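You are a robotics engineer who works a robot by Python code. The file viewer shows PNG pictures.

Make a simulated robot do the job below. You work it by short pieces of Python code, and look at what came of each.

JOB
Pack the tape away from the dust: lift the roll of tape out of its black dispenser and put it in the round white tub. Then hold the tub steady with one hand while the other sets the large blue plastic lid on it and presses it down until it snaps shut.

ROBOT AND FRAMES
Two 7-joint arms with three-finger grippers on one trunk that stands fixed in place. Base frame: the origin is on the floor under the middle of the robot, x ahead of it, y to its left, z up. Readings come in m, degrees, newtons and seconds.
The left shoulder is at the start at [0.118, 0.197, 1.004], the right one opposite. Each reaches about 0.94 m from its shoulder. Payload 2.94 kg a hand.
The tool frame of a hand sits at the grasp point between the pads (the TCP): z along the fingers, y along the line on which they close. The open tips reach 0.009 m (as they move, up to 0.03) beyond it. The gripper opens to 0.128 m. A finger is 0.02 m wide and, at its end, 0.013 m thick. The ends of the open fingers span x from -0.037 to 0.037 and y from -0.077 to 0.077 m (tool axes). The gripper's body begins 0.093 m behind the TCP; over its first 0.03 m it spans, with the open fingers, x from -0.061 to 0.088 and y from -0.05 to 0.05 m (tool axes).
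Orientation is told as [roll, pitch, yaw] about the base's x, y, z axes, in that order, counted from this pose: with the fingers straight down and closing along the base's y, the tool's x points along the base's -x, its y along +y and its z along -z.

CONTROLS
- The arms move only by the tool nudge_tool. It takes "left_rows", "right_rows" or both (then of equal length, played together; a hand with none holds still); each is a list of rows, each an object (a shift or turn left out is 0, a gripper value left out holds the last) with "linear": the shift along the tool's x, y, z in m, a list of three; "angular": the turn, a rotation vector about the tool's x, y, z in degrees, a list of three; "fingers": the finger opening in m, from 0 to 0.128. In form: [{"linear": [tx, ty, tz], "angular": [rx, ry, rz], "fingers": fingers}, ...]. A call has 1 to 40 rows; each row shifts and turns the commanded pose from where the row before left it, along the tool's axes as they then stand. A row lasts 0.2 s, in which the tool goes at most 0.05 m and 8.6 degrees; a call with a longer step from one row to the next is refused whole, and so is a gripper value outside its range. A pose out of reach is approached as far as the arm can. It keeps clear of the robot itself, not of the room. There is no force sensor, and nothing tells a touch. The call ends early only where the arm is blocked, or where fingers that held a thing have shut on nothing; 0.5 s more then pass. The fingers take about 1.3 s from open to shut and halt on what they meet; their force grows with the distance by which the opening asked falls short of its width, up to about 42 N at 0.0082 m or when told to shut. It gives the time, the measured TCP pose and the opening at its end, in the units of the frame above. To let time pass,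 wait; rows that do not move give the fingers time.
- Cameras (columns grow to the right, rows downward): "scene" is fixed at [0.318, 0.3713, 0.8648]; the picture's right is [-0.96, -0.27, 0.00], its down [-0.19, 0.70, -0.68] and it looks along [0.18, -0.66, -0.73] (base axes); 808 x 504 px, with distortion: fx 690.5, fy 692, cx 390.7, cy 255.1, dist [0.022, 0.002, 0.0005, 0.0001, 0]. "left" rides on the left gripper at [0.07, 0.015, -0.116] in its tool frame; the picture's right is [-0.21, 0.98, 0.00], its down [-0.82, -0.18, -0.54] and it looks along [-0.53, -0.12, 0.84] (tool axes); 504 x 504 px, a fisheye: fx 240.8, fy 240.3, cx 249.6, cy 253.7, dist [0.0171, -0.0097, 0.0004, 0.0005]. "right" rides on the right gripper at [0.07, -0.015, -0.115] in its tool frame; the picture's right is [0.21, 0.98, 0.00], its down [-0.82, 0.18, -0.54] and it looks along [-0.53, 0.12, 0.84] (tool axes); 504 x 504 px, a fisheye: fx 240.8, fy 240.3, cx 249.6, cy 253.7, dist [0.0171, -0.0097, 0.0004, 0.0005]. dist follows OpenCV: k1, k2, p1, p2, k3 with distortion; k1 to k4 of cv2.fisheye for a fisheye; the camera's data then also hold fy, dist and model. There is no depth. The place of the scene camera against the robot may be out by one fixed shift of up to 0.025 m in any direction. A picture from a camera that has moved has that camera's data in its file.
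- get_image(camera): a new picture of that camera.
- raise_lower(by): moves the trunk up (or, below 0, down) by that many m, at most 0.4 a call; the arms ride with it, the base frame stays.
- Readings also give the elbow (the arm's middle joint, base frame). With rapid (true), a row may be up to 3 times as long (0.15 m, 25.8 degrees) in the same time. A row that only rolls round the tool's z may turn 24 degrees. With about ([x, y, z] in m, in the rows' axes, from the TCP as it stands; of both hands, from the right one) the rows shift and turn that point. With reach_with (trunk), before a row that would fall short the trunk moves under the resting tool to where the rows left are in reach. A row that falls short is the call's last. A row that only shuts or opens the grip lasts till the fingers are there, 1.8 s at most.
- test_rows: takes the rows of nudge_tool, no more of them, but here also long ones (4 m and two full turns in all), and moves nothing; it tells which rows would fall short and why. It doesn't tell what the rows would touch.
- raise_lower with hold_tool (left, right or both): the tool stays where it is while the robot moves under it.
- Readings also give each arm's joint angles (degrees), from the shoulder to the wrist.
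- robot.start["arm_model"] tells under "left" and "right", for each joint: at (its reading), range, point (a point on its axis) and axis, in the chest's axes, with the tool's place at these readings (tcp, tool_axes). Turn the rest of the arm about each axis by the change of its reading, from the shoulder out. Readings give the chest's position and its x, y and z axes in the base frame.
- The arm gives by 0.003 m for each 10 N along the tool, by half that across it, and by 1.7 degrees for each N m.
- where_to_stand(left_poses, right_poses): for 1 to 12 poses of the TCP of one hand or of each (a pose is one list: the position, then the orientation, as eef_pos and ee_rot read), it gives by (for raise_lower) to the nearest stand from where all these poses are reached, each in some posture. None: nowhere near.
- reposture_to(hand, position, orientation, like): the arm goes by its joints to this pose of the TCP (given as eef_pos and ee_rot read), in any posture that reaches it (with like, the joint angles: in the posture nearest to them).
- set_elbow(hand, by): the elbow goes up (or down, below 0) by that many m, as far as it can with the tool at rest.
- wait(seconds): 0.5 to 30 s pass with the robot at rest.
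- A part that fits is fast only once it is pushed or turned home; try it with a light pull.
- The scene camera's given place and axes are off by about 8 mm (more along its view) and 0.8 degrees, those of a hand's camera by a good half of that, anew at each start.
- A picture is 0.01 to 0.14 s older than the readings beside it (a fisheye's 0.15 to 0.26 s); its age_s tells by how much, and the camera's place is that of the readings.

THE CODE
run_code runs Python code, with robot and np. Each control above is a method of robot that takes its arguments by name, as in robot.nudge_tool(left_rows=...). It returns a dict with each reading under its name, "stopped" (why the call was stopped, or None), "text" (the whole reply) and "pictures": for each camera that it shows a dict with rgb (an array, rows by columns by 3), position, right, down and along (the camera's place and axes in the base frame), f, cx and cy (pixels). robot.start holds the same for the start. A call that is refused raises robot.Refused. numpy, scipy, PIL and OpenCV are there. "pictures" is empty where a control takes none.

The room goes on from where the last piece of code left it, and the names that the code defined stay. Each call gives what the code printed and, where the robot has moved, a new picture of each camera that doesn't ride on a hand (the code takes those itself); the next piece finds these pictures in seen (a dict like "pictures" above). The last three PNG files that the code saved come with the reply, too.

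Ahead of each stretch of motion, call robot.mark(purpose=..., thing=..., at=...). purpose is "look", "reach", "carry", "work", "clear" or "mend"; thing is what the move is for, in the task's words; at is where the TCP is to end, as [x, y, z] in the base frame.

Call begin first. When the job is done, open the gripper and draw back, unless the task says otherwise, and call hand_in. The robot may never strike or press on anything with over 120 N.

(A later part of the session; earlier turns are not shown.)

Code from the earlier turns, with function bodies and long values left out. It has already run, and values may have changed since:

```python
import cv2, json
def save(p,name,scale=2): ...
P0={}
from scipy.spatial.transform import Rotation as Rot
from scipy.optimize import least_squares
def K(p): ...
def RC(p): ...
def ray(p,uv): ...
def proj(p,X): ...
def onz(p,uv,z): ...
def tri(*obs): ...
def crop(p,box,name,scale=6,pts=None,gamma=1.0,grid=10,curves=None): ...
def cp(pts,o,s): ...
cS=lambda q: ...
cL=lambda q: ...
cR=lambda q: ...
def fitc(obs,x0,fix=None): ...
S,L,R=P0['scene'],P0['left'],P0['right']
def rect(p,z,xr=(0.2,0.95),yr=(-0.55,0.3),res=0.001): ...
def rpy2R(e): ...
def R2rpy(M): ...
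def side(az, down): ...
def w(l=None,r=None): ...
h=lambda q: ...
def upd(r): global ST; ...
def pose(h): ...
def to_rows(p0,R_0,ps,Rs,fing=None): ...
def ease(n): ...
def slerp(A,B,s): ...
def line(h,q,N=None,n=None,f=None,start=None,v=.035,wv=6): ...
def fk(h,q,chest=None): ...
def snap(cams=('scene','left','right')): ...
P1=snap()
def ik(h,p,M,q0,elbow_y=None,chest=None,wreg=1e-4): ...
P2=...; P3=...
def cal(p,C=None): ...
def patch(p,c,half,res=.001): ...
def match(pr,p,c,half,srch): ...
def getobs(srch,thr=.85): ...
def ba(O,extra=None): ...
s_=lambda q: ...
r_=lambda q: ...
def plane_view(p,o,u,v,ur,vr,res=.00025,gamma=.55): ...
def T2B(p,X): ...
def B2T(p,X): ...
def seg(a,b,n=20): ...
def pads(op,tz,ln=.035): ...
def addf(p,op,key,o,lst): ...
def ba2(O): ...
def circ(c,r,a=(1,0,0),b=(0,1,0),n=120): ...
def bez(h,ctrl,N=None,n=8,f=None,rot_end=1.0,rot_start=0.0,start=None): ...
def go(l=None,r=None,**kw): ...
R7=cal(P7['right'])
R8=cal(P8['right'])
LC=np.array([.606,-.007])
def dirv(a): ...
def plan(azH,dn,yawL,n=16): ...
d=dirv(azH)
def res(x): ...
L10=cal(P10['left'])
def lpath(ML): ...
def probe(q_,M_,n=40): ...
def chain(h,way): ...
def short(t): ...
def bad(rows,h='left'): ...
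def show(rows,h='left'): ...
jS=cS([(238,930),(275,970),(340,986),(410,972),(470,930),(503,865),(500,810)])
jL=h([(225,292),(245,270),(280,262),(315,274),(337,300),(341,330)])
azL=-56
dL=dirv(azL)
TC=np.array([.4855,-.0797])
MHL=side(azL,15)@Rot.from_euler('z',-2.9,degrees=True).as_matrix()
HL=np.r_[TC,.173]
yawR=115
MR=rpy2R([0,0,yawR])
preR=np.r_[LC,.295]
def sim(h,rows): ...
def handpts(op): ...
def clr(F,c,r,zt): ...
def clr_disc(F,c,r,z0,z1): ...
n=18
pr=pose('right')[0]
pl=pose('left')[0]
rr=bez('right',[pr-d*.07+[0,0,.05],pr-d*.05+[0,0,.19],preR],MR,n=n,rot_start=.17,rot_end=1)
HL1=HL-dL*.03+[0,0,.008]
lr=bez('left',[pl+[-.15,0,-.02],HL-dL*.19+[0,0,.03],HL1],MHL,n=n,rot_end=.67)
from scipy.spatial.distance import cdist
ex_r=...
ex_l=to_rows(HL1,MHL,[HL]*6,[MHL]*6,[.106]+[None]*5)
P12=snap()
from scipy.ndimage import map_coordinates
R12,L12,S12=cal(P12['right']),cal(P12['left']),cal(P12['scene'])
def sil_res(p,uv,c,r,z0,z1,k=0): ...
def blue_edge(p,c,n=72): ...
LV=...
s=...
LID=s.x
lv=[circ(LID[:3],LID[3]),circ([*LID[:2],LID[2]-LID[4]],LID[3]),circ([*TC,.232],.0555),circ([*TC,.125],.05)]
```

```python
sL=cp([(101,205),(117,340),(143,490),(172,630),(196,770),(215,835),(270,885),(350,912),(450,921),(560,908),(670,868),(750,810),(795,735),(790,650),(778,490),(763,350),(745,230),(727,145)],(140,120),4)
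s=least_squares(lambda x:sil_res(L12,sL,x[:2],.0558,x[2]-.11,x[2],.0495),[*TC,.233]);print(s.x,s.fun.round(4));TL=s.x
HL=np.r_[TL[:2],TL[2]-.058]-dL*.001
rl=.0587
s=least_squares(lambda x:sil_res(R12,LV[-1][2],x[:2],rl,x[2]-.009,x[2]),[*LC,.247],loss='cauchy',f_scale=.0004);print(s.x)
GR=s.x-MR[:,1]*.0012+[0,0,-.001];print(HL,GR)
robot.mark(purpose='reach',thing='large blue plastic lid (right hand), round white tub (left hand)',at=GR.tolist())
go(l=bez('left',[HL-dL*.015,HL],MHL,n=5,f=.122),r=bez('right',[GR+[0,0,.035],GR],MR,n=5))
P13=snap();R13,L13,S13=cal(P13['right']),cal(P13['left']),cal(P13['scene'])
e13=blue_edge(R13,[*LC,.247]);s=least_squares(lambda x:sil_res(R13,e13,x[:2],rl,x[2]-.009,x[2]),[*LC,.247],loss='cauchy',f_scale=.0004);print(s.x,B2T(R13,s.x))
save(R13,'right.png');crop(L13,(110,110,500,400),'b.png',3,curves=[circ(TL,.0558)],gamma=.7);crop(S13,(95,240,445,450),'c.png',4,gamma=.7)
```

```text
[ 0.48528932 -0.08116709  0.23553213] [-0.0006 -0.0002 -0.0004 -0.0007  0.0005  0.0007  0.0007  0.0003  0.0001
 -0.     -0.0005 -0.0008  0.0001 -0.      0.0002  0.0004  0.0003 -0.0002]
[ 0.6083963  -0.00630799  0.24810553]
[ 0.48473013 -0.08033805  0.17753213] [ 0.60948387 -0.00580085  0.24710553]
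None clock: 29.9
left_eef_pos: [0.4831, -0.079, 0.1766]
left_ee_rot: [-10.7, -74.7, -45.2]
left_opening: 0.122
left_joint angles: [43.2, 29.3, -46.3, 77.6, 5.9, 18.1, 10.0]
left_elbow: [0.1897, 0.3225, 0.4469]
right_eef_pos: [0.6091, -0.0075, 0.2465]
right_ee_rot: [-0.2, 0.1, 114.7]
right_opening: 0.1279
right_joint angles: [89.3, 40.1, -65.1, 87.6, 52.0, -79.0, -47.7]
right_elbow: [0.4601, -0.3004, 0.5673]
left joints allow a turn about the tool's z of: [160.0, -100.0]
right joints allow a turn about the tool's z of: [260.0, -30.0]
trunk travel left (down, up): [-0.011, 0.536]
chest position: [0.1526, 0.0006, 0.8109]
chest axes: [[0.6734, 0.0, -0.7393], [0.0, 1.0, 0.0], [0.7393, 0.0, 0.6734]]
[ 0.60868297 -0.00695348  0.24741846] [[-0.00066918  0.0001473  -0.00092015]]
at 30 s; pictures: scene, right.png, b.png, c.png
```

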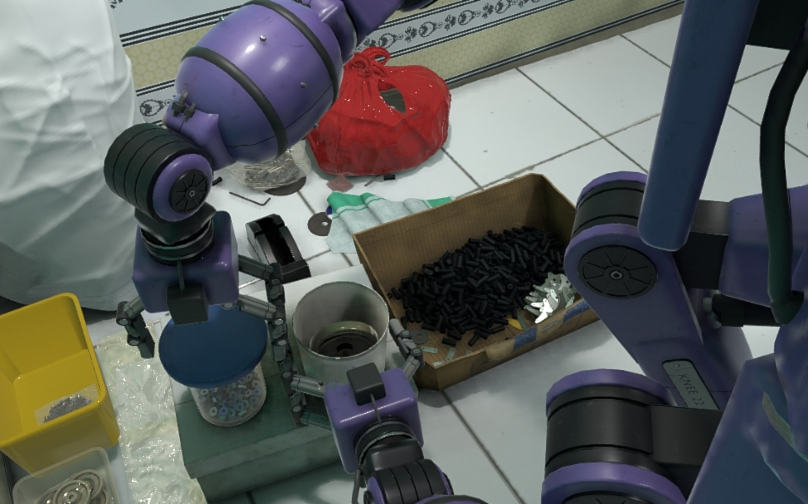

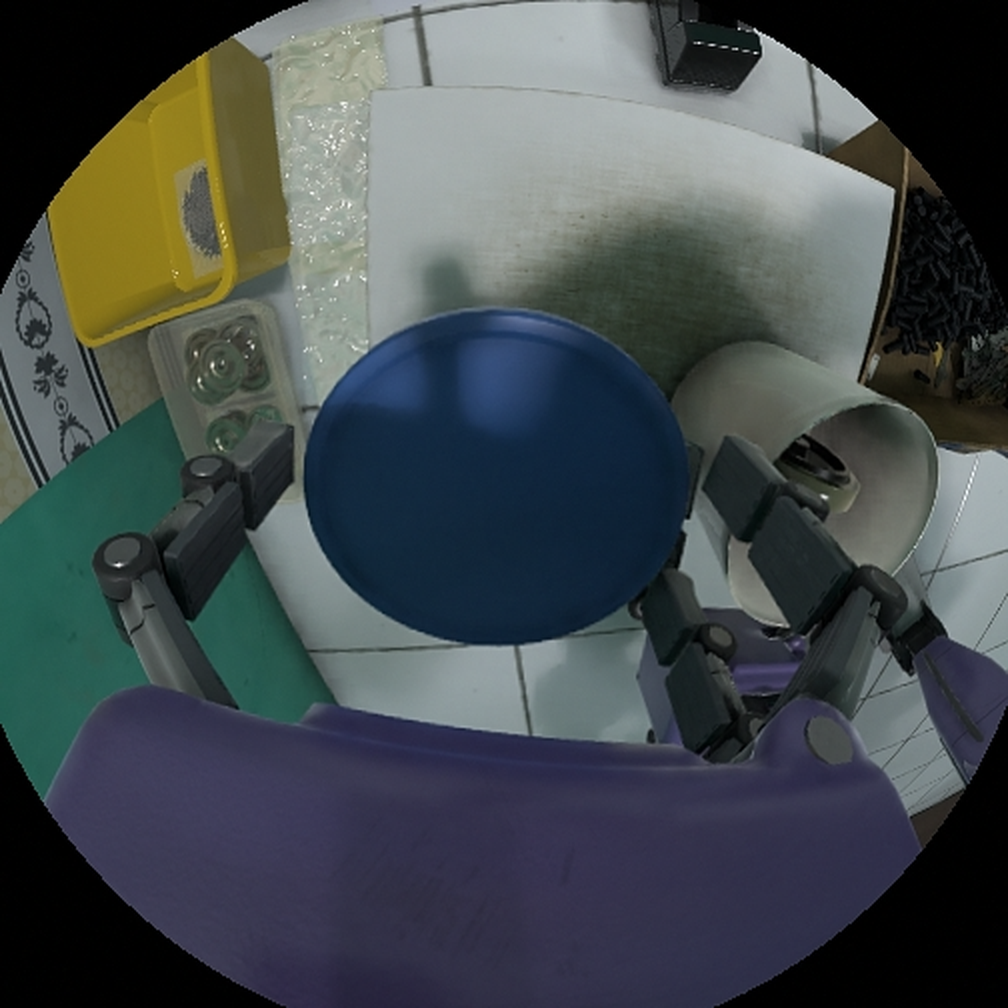

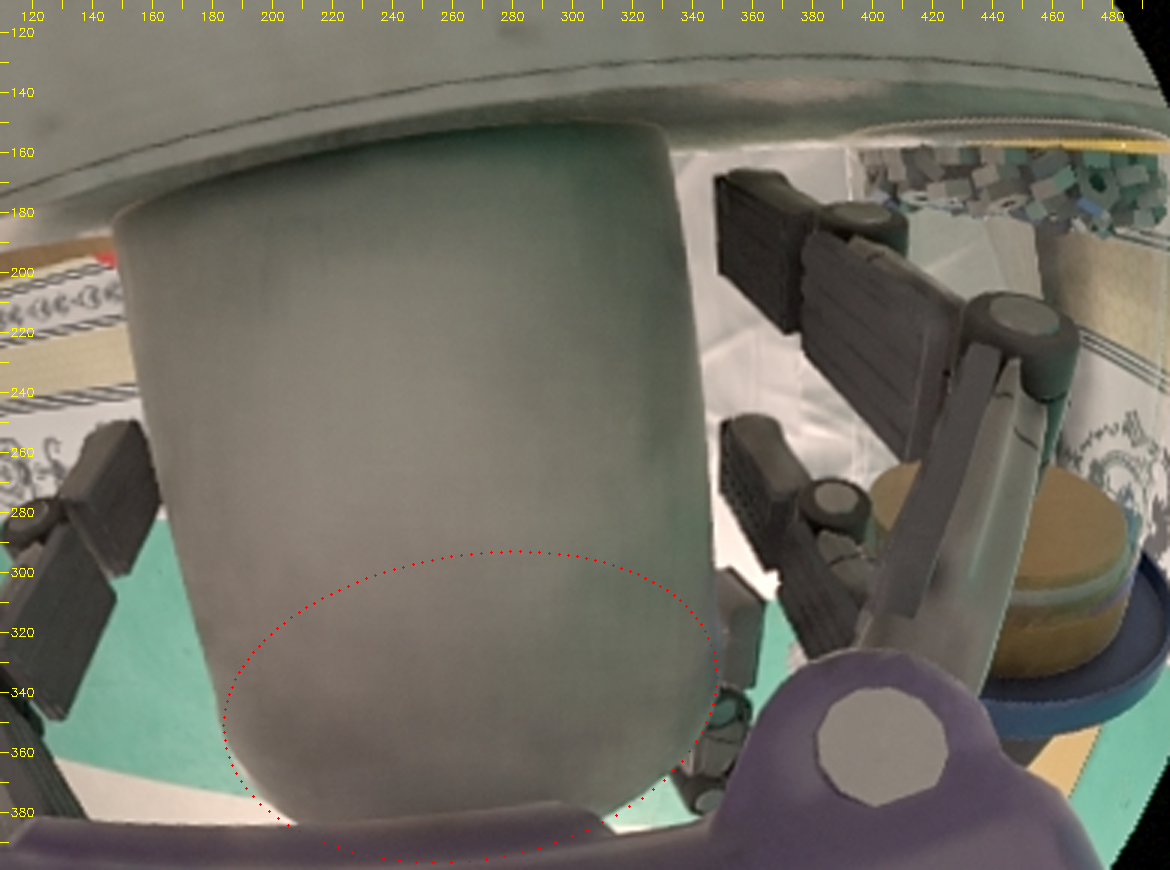

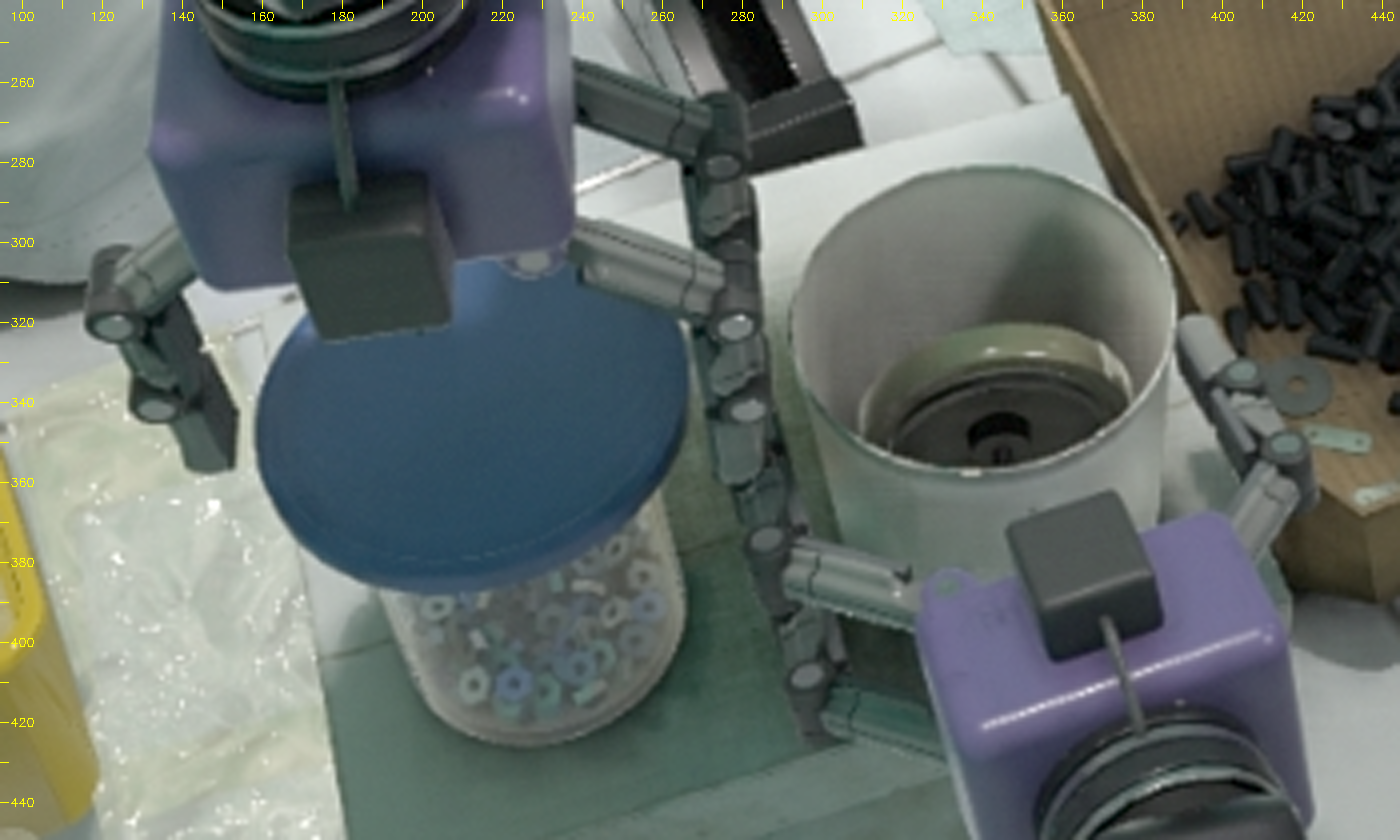

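```python
go(l=[{'fingers':.099},{}],r=[{'fingers':.105},{}])
P14=snap();R14,L14,S14=cal(P14['right']),cal(P14['left']),cal(P14['scene'])
e14=blue_edge(R14,[*LC,.247]);s=least_squares(lambda x:sil_res(R14,e14,x[:2],rl,x[2]-.009,x[2]),[*LC,.247],loss='cauchy',f_scale=.0004);print(s.x,B2T(R14,s.x))
crop(R14,(90,140,490,360),'a.png',4,gamma=.7,curves=[circ([*TC,.232],.0555)]);crop(L14,(110,110,500,400),'b.png',3,curves=[circ(TL,.0558)],gamma=.7);crop(S14,(95,240,445,450),'c.png',4,gamma=.7)
```

```text
None clock: 30.9
left_eef_pos: [0.4826, -0.0789, 0.1766]
left_ee_rot: [-10.8, -74.7, -45.2]
left_opening: 0.1049
left_joint angles: [43.1, 29.3, -46.3, 77.7, 5.9, 18.1, 10.0]
left_elbow: [0.1897, 0.3225, 0.4469]
right_eef_pos: [0.6091, -0.0076, 0.2465]
right_ee_rot: [-0.2, 0.1, 114.7]
right_opening: 0.117
right_joint angles: [89.3, 40.1, -65.1, 87.6, 52.0, -79.0, -47.7]
right_elbow: [0.4601, -0.3004, 0.5673]
left joints allow a turn about the tool's z of: [160.0, -100.0]
right joints allow a turn about the tool's z of: [260.0, -30.0]
trunk travel left (down, up): [-0.011, 0.536]
chest position: [0.1526, 0.0006, 0.8109]
chest axes: [[0.6734, 0.0, -0.7393], [0.0, 1.0, 0.0], [0.7393, 0.0, 0.6734]]
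[ 0.60734968 -0.00733318  0.24821585] [[-0.00097081  0.00147269 -0.0017227 ]]
at 31 s; pictures: scene, a.png, b.png, c.png
```

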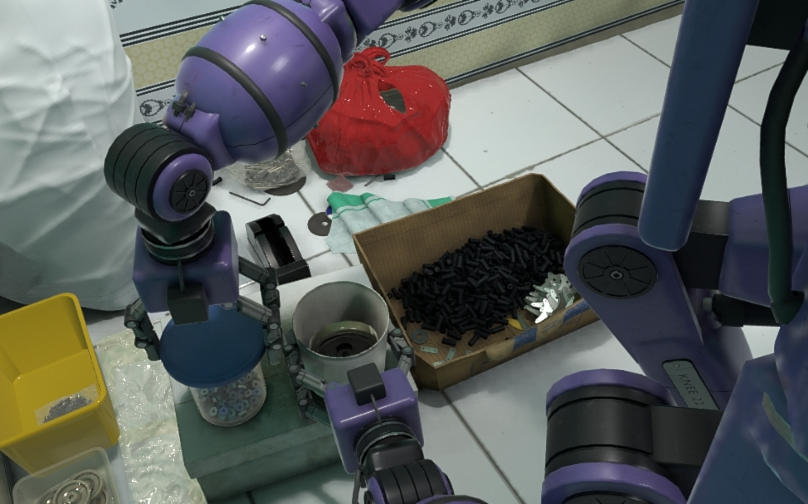

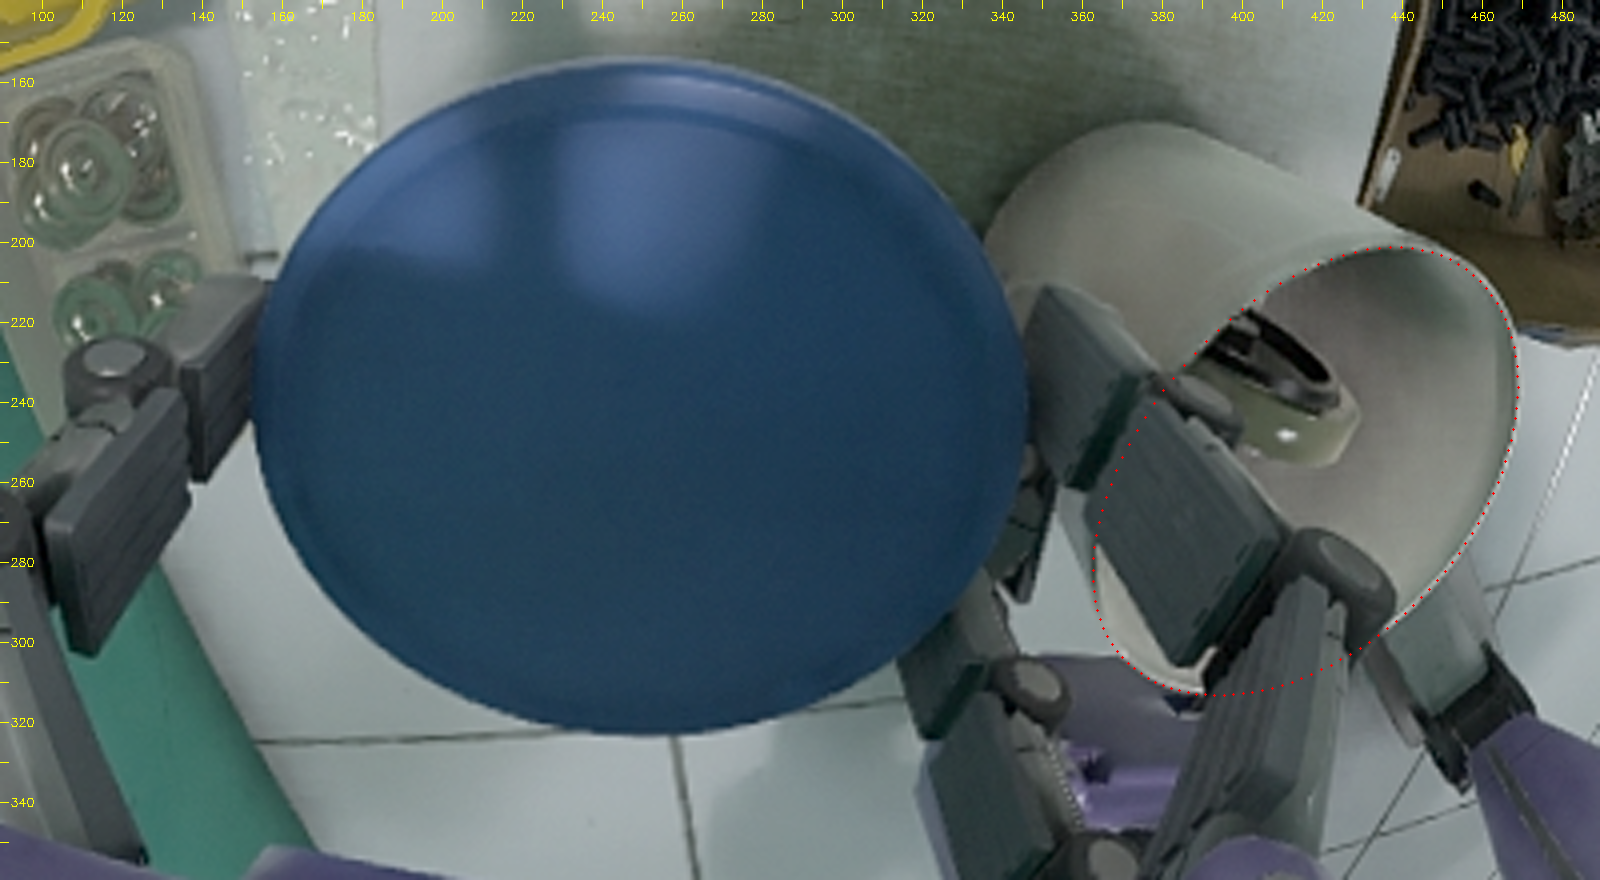

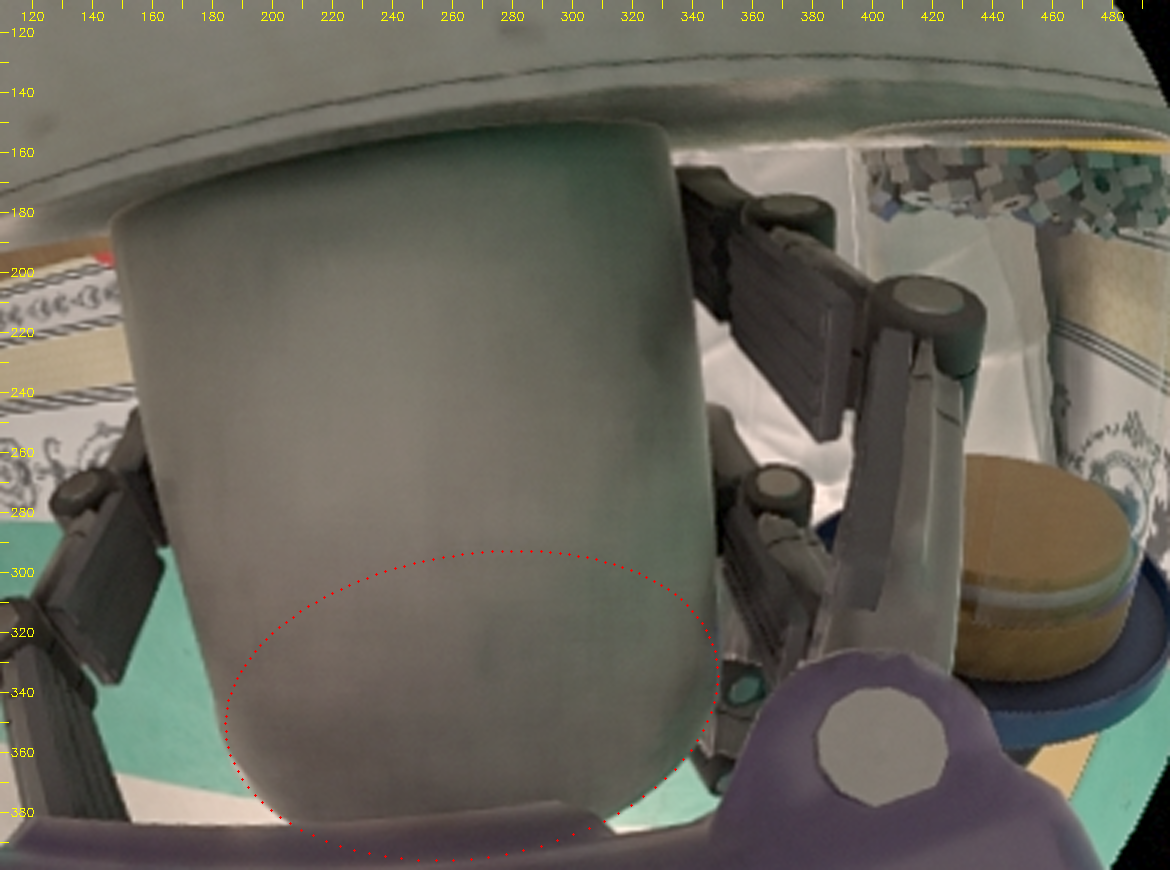

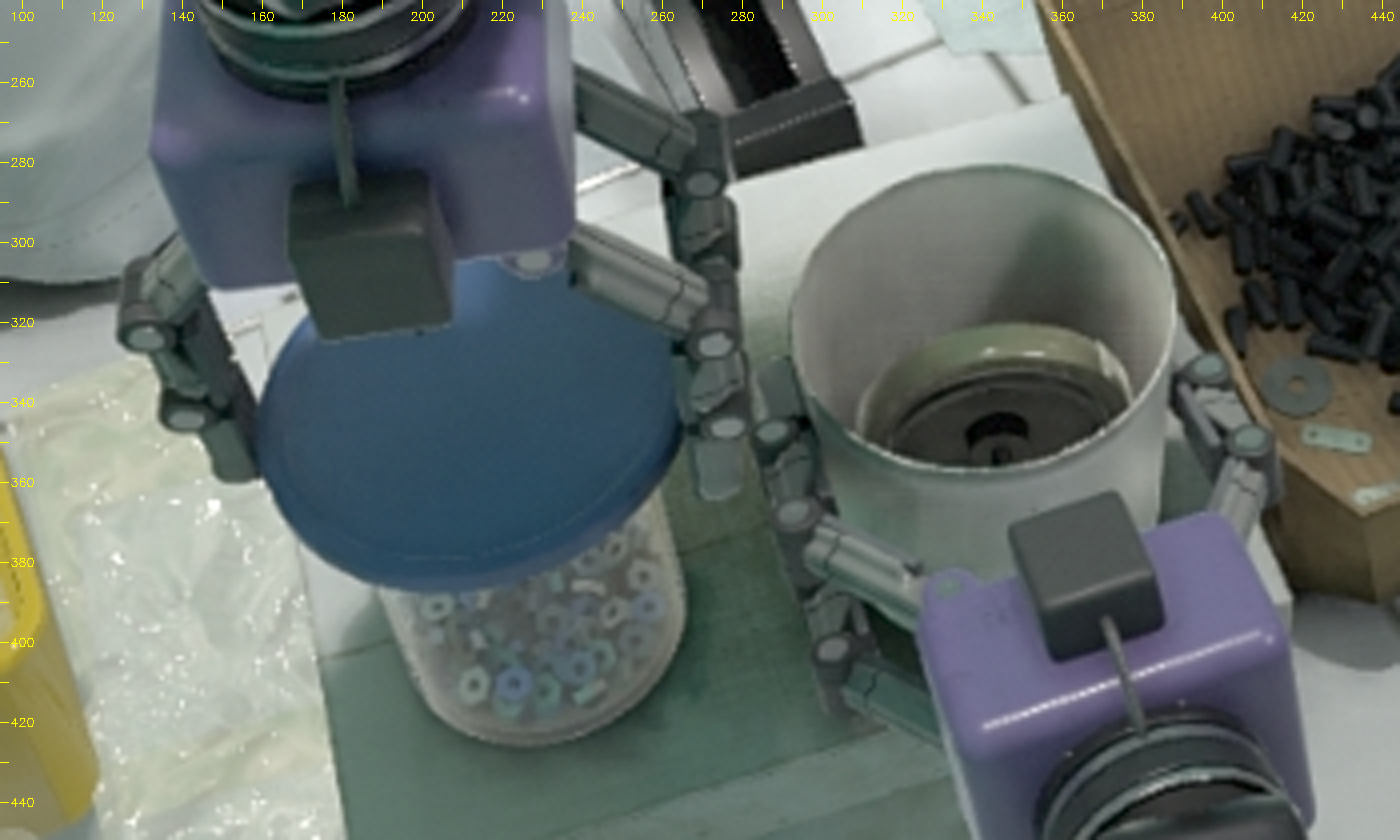

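```python
pr,Mr=pose('right');lo=np.array([-.0003,.0013,0])
q=np.r_[.4860,-.0798,.256]-MR@lo
robot.mark(purpose='carry',thing='large blue plastic lid',at=(q-[0,0,.02]).tolist())
prof=[(0,.254),(.02,.266),(.14,.274),(.36,.276),(.60,.274),(.81,.269),(.95,.262),(1,.256)]
go(r=to_rows(pr,Mr,[np.r_[pr[:2]+(q-pr)[:2]*k,z] for k,z in prof],[MR]*len(prof)))
P15=snap();R15,L15,S15=cal(P15['right']),cal(P15['left']),cal(P15['scene'])
save(R15,'right.png');crop(L15,(110,110,500,420),'b.png',3,gamma=.7);crop(S15,(145,200,465,450),'c.png',4,gamma=.7)
```

```text
None clock: 32.9
left_eef_pos: [0.4826, -0.0789, 0.1766]
left_ee_rot: [-10.7, -74.7, -45.2]
left_opening: 0.1049
left_joint angles: [43.1, 29.4, -46.3, 77.7, 5.9, 18.1, 10.0]
left_elbow: [0.1897, 0.3225, 0.4469]
right_eef_pos: [0.4891, -0.0808, 0.2552]
right_ee_rot: [0.3, -0.1, 115.2]
right_opening: 0.117
right_joint angles: [77.5, 54.1, -65.9, 113.5, 45.8, -80.6, -37.5]
right_elbow: [0.4004, -0.3962, 0.571]
right joints allow a turn about the tool's z of: [240.0, -70.0]
trunk travel left (down, up): [-0.011, 0.536]
chest position: [0.1526, 0.0006, 0.8109]
chest axes: [[0.6734, 0.0, -0.7393], [0.0, 1.0, 0.0], [0.7393, 0.0, 0.6734]]
at 33 s; pictures: scene, right.png, b.png, c.png
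```

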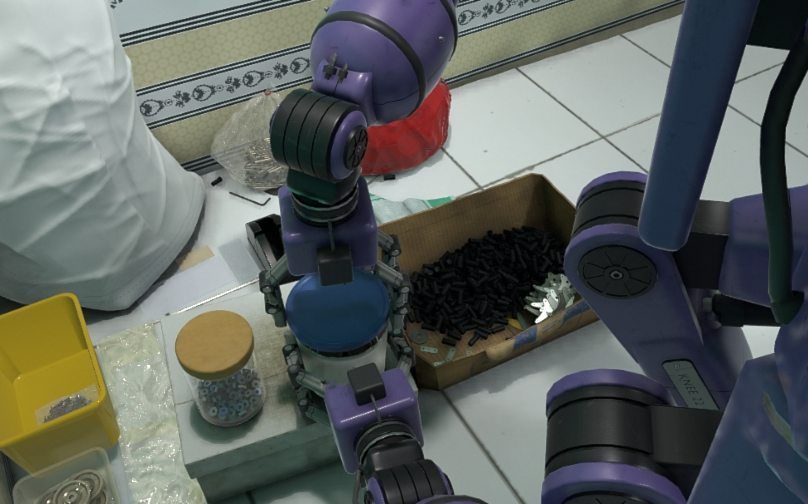

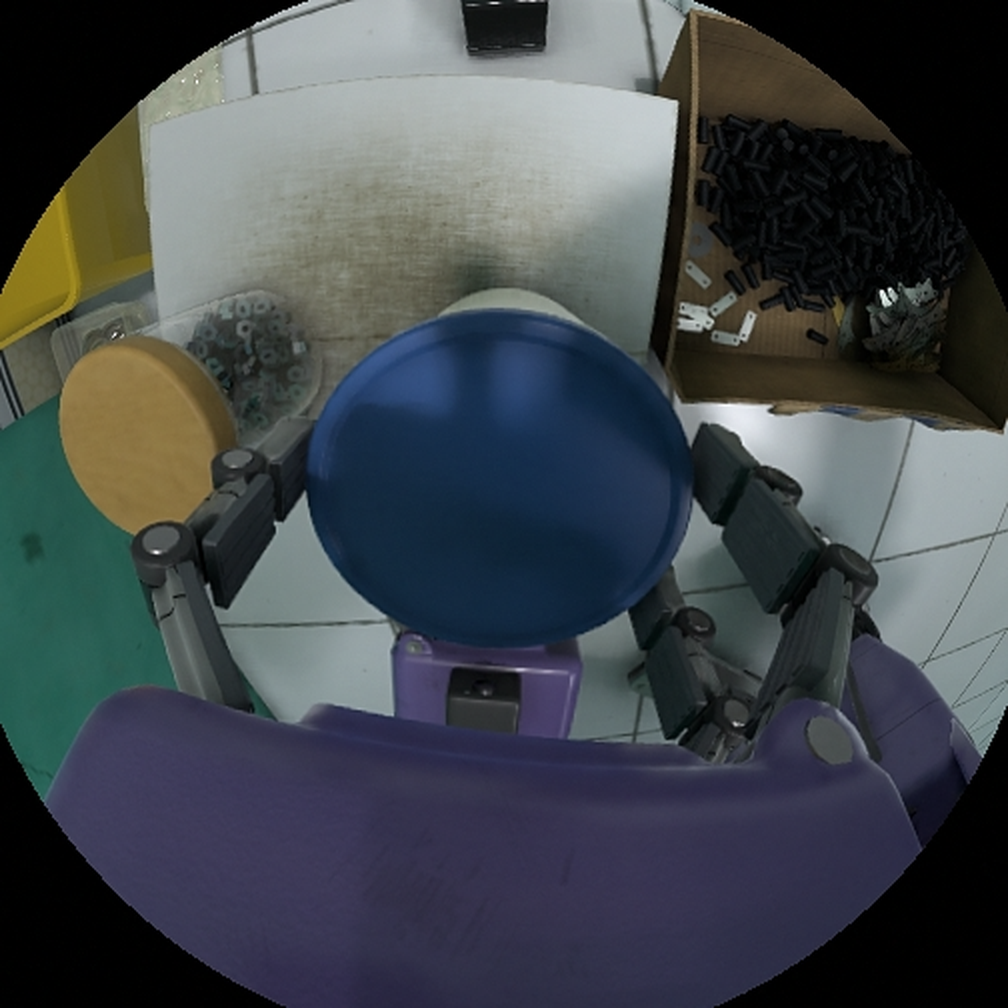

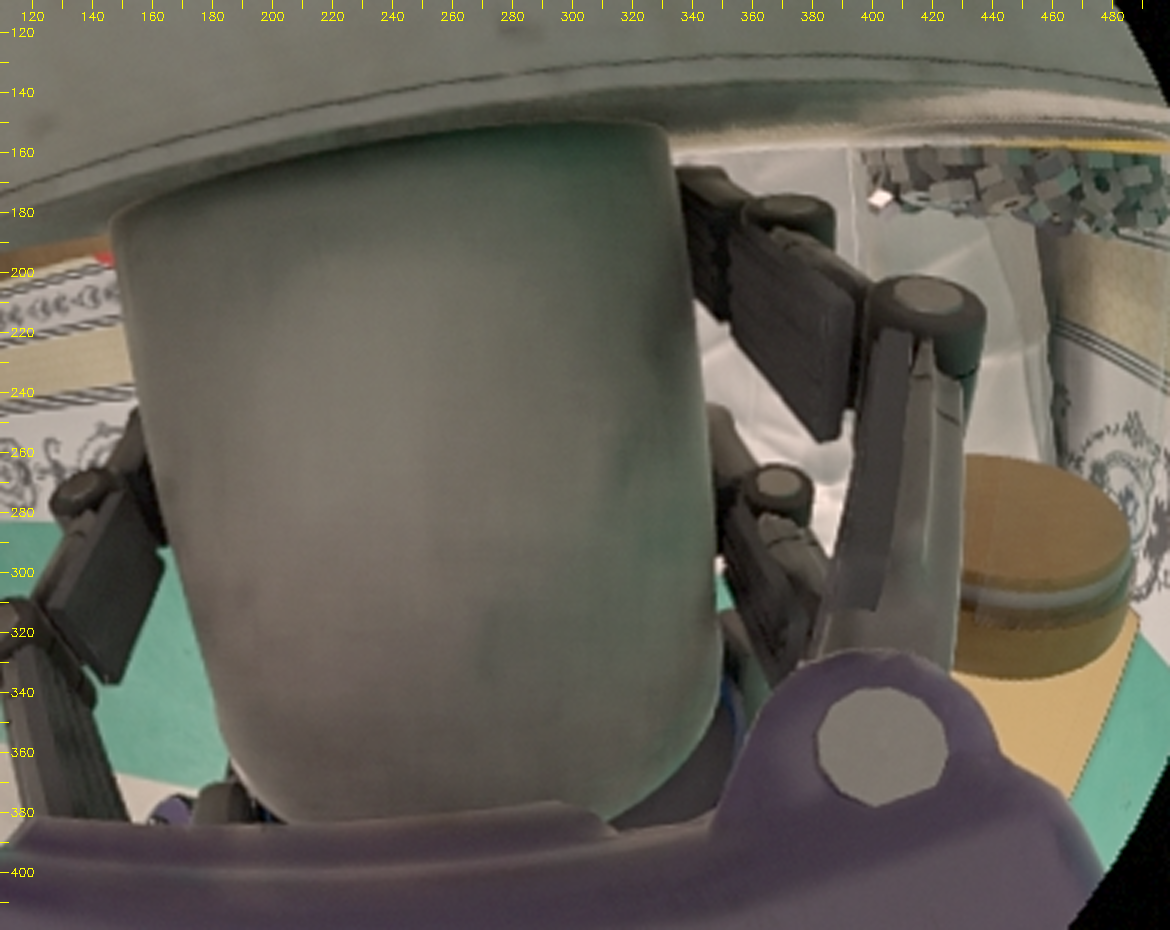

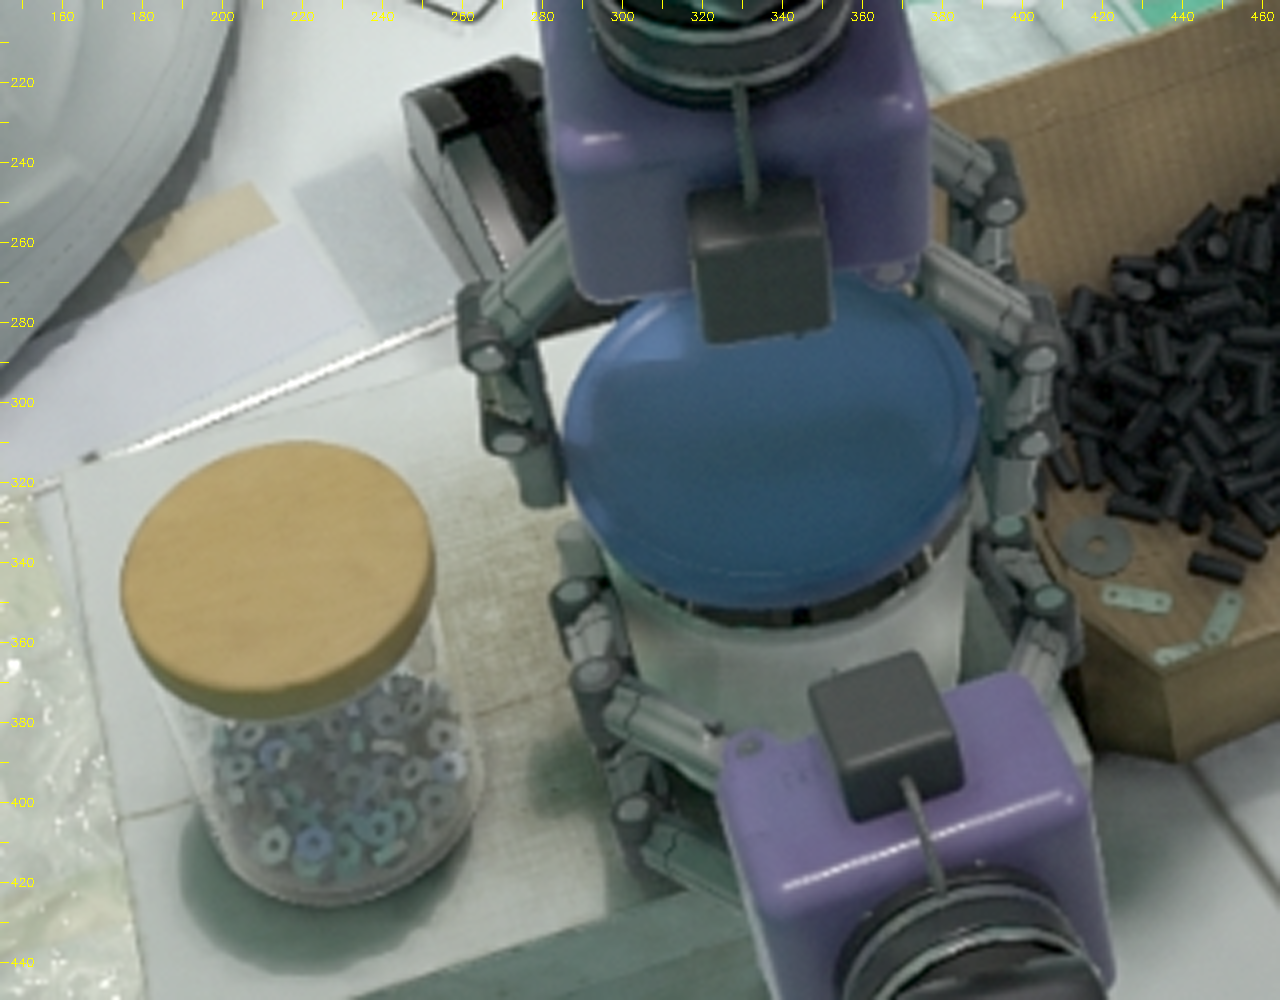

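```python
def edge_near(p,c,r,a0,a1,n=40,w_=3,sign=0):
    a=p['rgb'].astype(float).mean(2);out=[]
    for th in np.radians(np.linspace(a0,a1,n)):
        e=np.array([np.cos(th),np.sin(th),0]);t_=np.array([-e[1],e[0],0]);P0_,P1_,P2_=proj(p,[c+r*e,c+r*e+1e-4*t_,c+(r+1e-4)*e])
        t2=(P1_-P0_)/np.linalg.norm(P1_-P0_);n2=np.array([-t2[1],t2[0]]);n2*=np.sign(n2@(P2_-P0_))
        s=np.arange(-w_,w_+.01,.1);P_=P0_+s[:,None]*n2;g=np.gradient(map_coordinates(a,[P_[:,1],P_[:,0]],order=3,prefilter=False))
        out.append(P_[(abs(g) if sign==0 else sign*g).argmax()])
    return np.array(out)
def fit2(p,uv,z,r=None,th=1e-6):
    s=least_squares(lambda x:sil_res(p,uv,x[:2],x[2] if r is None else r,z-th,z),[*TC,.055],loss='cauchy',f_scale=.0005);return s.x.round(4),np.median(abs(s.fun)).round(5)
eS=edge_near(S14,np.array([.484,-.080,.232]),.0555,0,357,90,2.5)
print('scene rim',fit2(S14,eS,.232))
mS=cp([(790,330),(806,265),(860,203),(930,172),(1000,165),(1080,184),(1145,235),(1177,310),(1160,385),(1100,445),(1030,470),(965,476),(890,461),(825,415)],(95,240),4);print('scene rim by hand',fit2(S14,mS,.232))
eL=blue_edge(S15,[.488,-.081,.255])
for z in (.254,.256,.258):print('scene lid',z,fit2(S15,eL,z,th=.009))
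e0=blue_edge(S14,[*LC,.247]);s=least_squares(lambda x:sil_res(S14,e0,x[:2],x[2],.2473-.009,.2473),[*LC,.059],loss='cauchy',f_scale=.0004);print('scene lid on jar',s.x,T2B(R14,lo))
eb={}
for n_,p,a0,a1 in [('R12',R12,-110,10),('R14',R14,-90,0),('R15',R15,-100,-30),('R7',R7,140,270),('R8',R8,175,240)]:
    eb[n_]=edge_near(p,np.r_[TC,.126],.0498,a0,a1,30,4,-1);print(n_,fit2(p,eb[n_],.126,.0498),fit2(p,eb[n_],.126))
r12=cp([(908,560),(920,460),(965,378),(1040,312),(1120,263),(1200,246),(1290,260),(1360,322),(1390,420),(1378,525),(1330,625),(1275,688),(1060,756),(990,735),(930,665)],(160,125),5)
print('R12 rim',fit2(R12,r12,.232),fit2(R12,r12,.230))
e15=blue_edge(R15,[.488,-.081,.255]);print('R15 lid',fit2(R15,e15,.256,th=.009),fit2(R15,e15,.254,th=.009),T2B(R15,lo))
crop(R15,(190,125,330,195),'a.png',9,pts=eb['R15']);crop(S15,(270,255,410,380),'b.png',8,pts=np.vstack([eL,mS]));crop(R12,(305,140,450,290),'c.png',7,pts=np.vstack([eb['R12'],r12]))
```

```text
scene rim (array([ 0.484 , -0.0826,  0.055 ]), np.float64(0.00035))
scene rim by hand (array([ 0.4828, -0.0817,  0.056 ]), np.float64(0.00025))
scene lid 0.254 (array([ 0.4861, -0.0841,  0.0591]), np.float64(0.00097))
scene lid 0.256 (array([ 0.4855, -0.0826,  0.0589]), np.float64(0.00097))
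scene lid 0.258 (array([ 0.4849, -0.0812,  0.0587]), np.float64(0.00096))
scene lid on jar [ 0.60734675 -0.00162544  0.05478558] [[ 0.60779359 -0.00787068  0.24649494]]
R12 (array([ 0.4855, -0.0814,  0.055 ]), np.float64(0.00026)) (array([ 0.4809, -0.0792,  0.0546]), np.float64(0.00028))
R14 (array([ 0.4855, -0.0812,  0.055 ]), np.float64(0.00014)) (array([ 0.4823, -0.0791,  0.0534]), np.float64(0.00024))
R15 (array([ 0.4839, -0.0812,  0.055 ]), np.float64(0.00011)) (array([ 0.4831, -0.0798,  0.0513]), np.float64(0.00011))
R7 (array([ 0.485, -0.081,  0.055]), np.float64(0.00022)) (array([ 0.4862, -0.0807,  0.0509]), np.float64(0.00019))
R8 (array([ 0.4874, -0.0788,  0.055 ]), np.float64(7e-05)) (array([ 0.4879, -0.0786,  0.0503]), np.float64(7e-05))
R12 rim (array([ 0.4845, -0.0804,  0.0565]), np.float64(0.00033)) (array([ 0.4827, -0.0805,  0.0571]), np.float64(0.00034))
R15 lid (array([ 0.4851, -0.0781,  0.0596]), np.float64(0.00042)) (array([ 0.4843, -0.0771,  0.0606]), np.float64(0.00042)) [[ 0.48779601 -0.08108207  0.25520733]]
at 33 s; pictures: a.png, b.png, c.png
```

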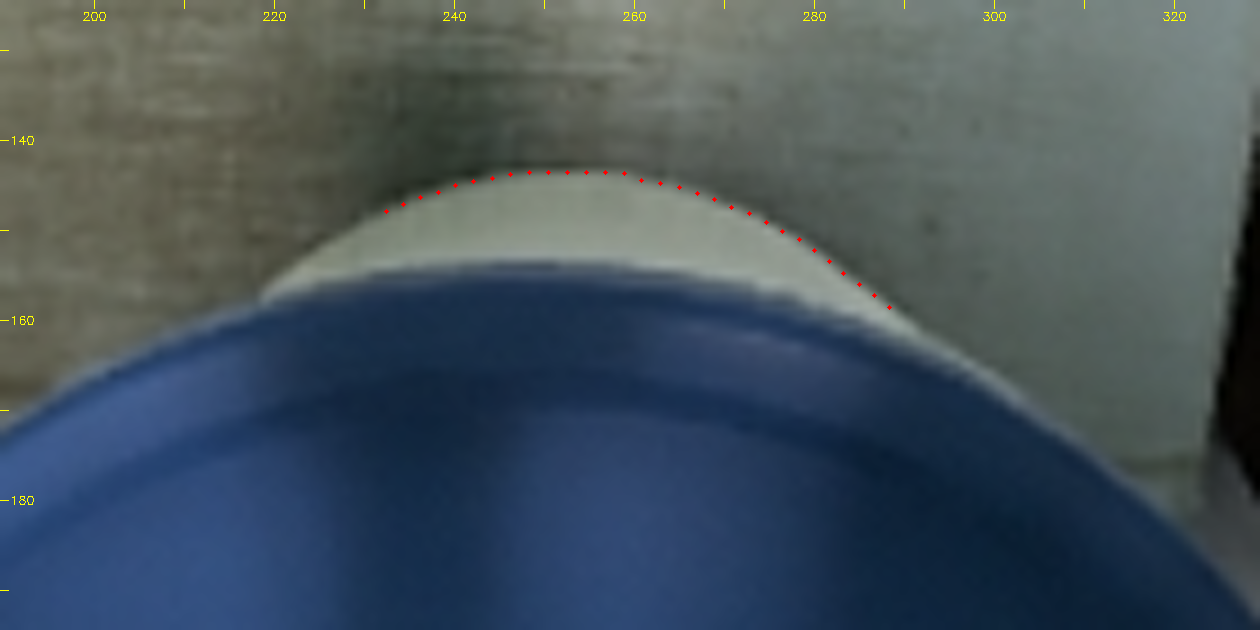

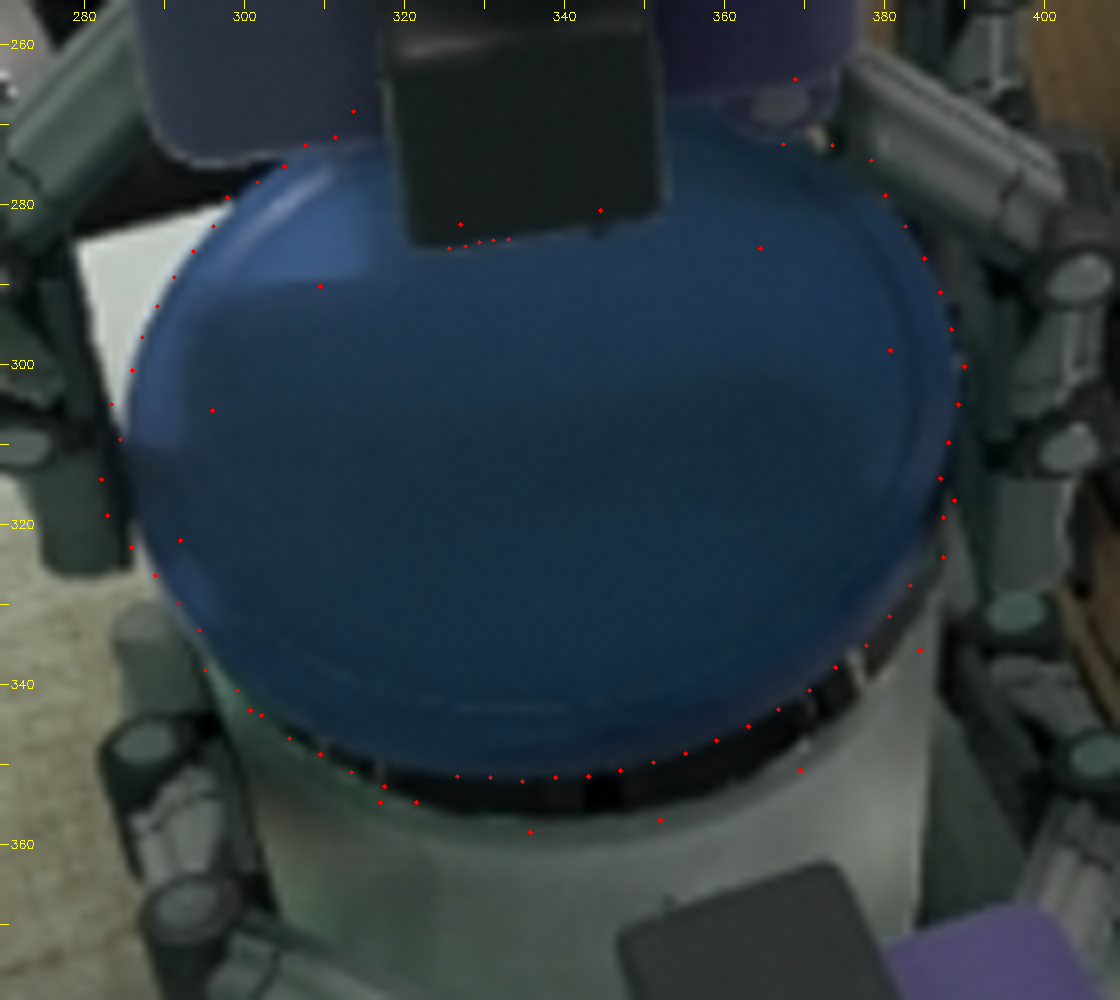

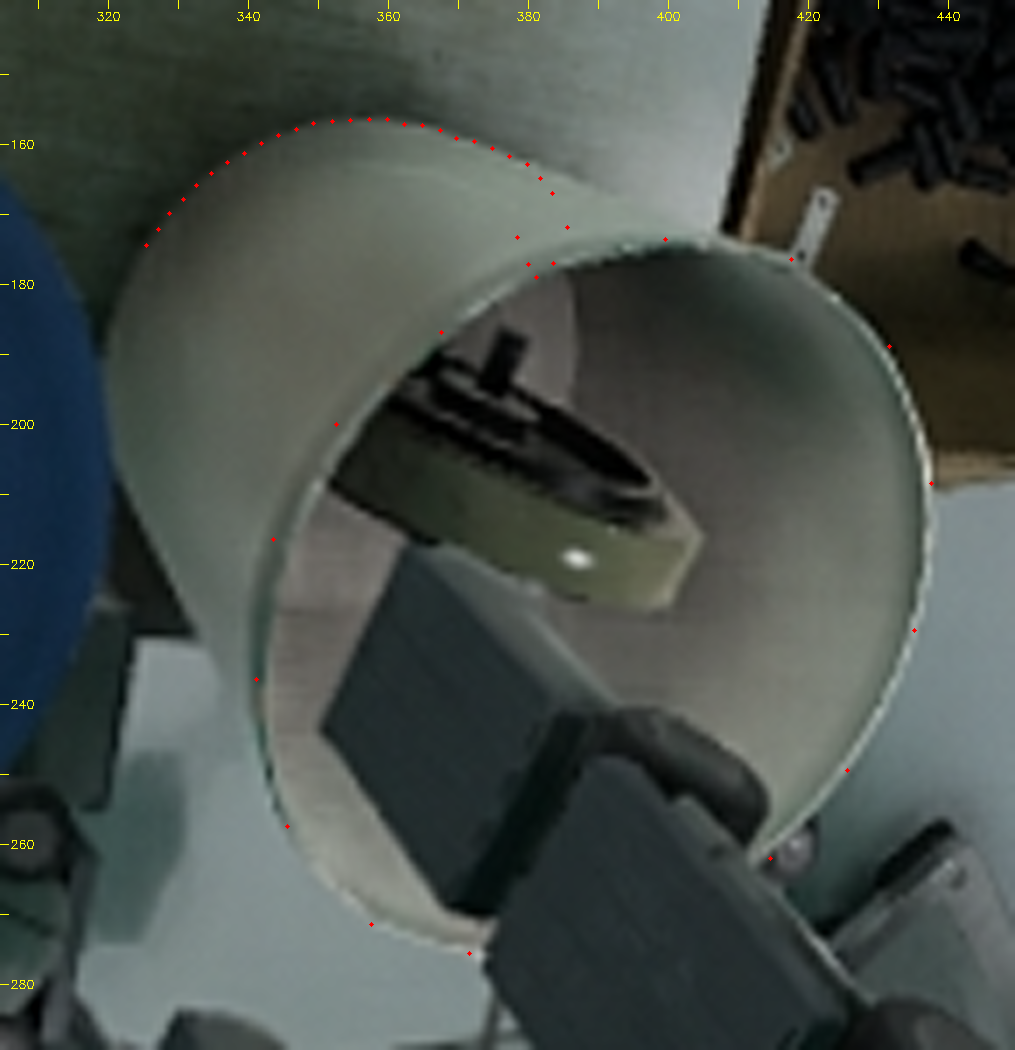

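```python
def lid_tool(p):
    c=T2B(p,[0,.001,0])[0];e=blue_edge(p,c)
    s=least_squares(lambda x:sil_res(p,e,x[:2],.0593,x[2]-.009,x[2]),c,loss='soft_l1',f_scale=.0003);return s.x.round(4),B2T(p,s.x).round(4),np.median(abs(s.fun)).round(5)
print(lid_tool(R14),lid_tool(R15))
mL=cp([(126,430),(140,335),(185,255),(235,200),(285,168),(860,152),(915,230),(950,320),(957,410),(936,520),(890,612),(810,690),(700,746),(600,773),(510,780),(410,772),(310,740),(230,680),(165,590)],(270,255),8)
for z in (.254,.255,.256):
    s=least_squares(lambda x:sil_res(S15,mL,x[:2],x[2],z-.009,z),[.486,-.08,.059]);print(z,s.x.round(4),s.fun.std().round(5))
mJ=cp([(256,435),(270,365),(300,320),(660,288),(683,330),(690,380),(670,460),(610,530),(530,574),(430,593),(350,574),(290,525)],(95,240),4)
s=least_squares(lambda x:sil_res(S13,mJ,x[:2],x[2],.2465-.009,.2465),[.607,-.008,.059]);print('on jar',s.x.round(4),lid_tool(R13))
s=least_squares(lambda x:sil_res(S14,mS,x[:2],x[2],.2315,.232),[.486,-.08,.056]);print('rim',s.x.round(4))
for n_,p in [('R12',R12),('R14',R14),('R15',R15)]:
    e=eb[n_][5:] if n_=='R12' else eb[n_]
    s=least_squares(lambda x:sil_res(p,e,x[:2],.0563,.126,.232,.0495),[.484,-.08]);print(n_,s.x.round(4),s.fun.std().round(5))
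```

```text
(array([ 0.6069, -0.0067,  0.2471]), array([[-0.0017,  0.0016, -0.0006]]), np.float64(0.00032)) (array([ 0.4854, -0.0784,  0.2567]), array([[-0.0038,  0.0023, -0.0014]]), np.float64(0.00047))
0.254 [ 0.486  -0.0847  0.0596] 0.00109
0.255 [ 0.4857 -0.084   0.0595] 0.00108
0.256 [ 0.4854 -0.0832  0.0594] 0.00108
on jar [ 0.6071 -0.0102  0.0584] (array([ 0.6081, -0.0061,  0.246 ]), array([[-0.0017,  0.0003,  0.0005]]), np.float64(0.00022))
rim [ 0.4829 -0.0816  0.0559]
R12 [ 0.4844 -0.0804] 0.00039
R14 [ 0.4847 -0.0798] 0.00095
R15 [ 0.4831 -0.0801] 0.0002
at 33 s; pictures: none, as the robot has not moved
```

```python
s=least_squares(lambda x:sil_res(S15,mL,x[:2],x[2],.255-.009,.255),[.486,-.08,.059]);print(s.fun.round(4))
c=T2B(R14,[-.001,.0015,-.0005])[0];crop(R14,(130,140,380,340),'a.png',5,gamma=.6,curves=[circ(c,.0593)],pts=blue_edge(R14,c))
c=T2B(R15,[-.001,.0015,-.0005])[0];crop(R15,(130,140,380,340),'b.png',5,gamma=.6,curves=[circ(c,.0593)],pts=blue_edge(R15,c))
crop(S15,(270,255,410,380),'c.png',8,gamma=.6,curves=[circ([*s.x[:2],.255],.0588),circ([*s.x[:2],.246],.0588),circ([.4829,-.0816,.232],.056)])
```

```text
[-0.0004 -0.0001 -0.0003 -0.0004 -0.0014  0.0033  0.0008 -0.0005 -0.0009
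 -0.0016 -0.0008 -0.0003 -0.0004 -0.      0.0003  0.001   0.0015  0.0005
 -0.0003]
at 33 s; pictures: a.png, b.png, c.png
```

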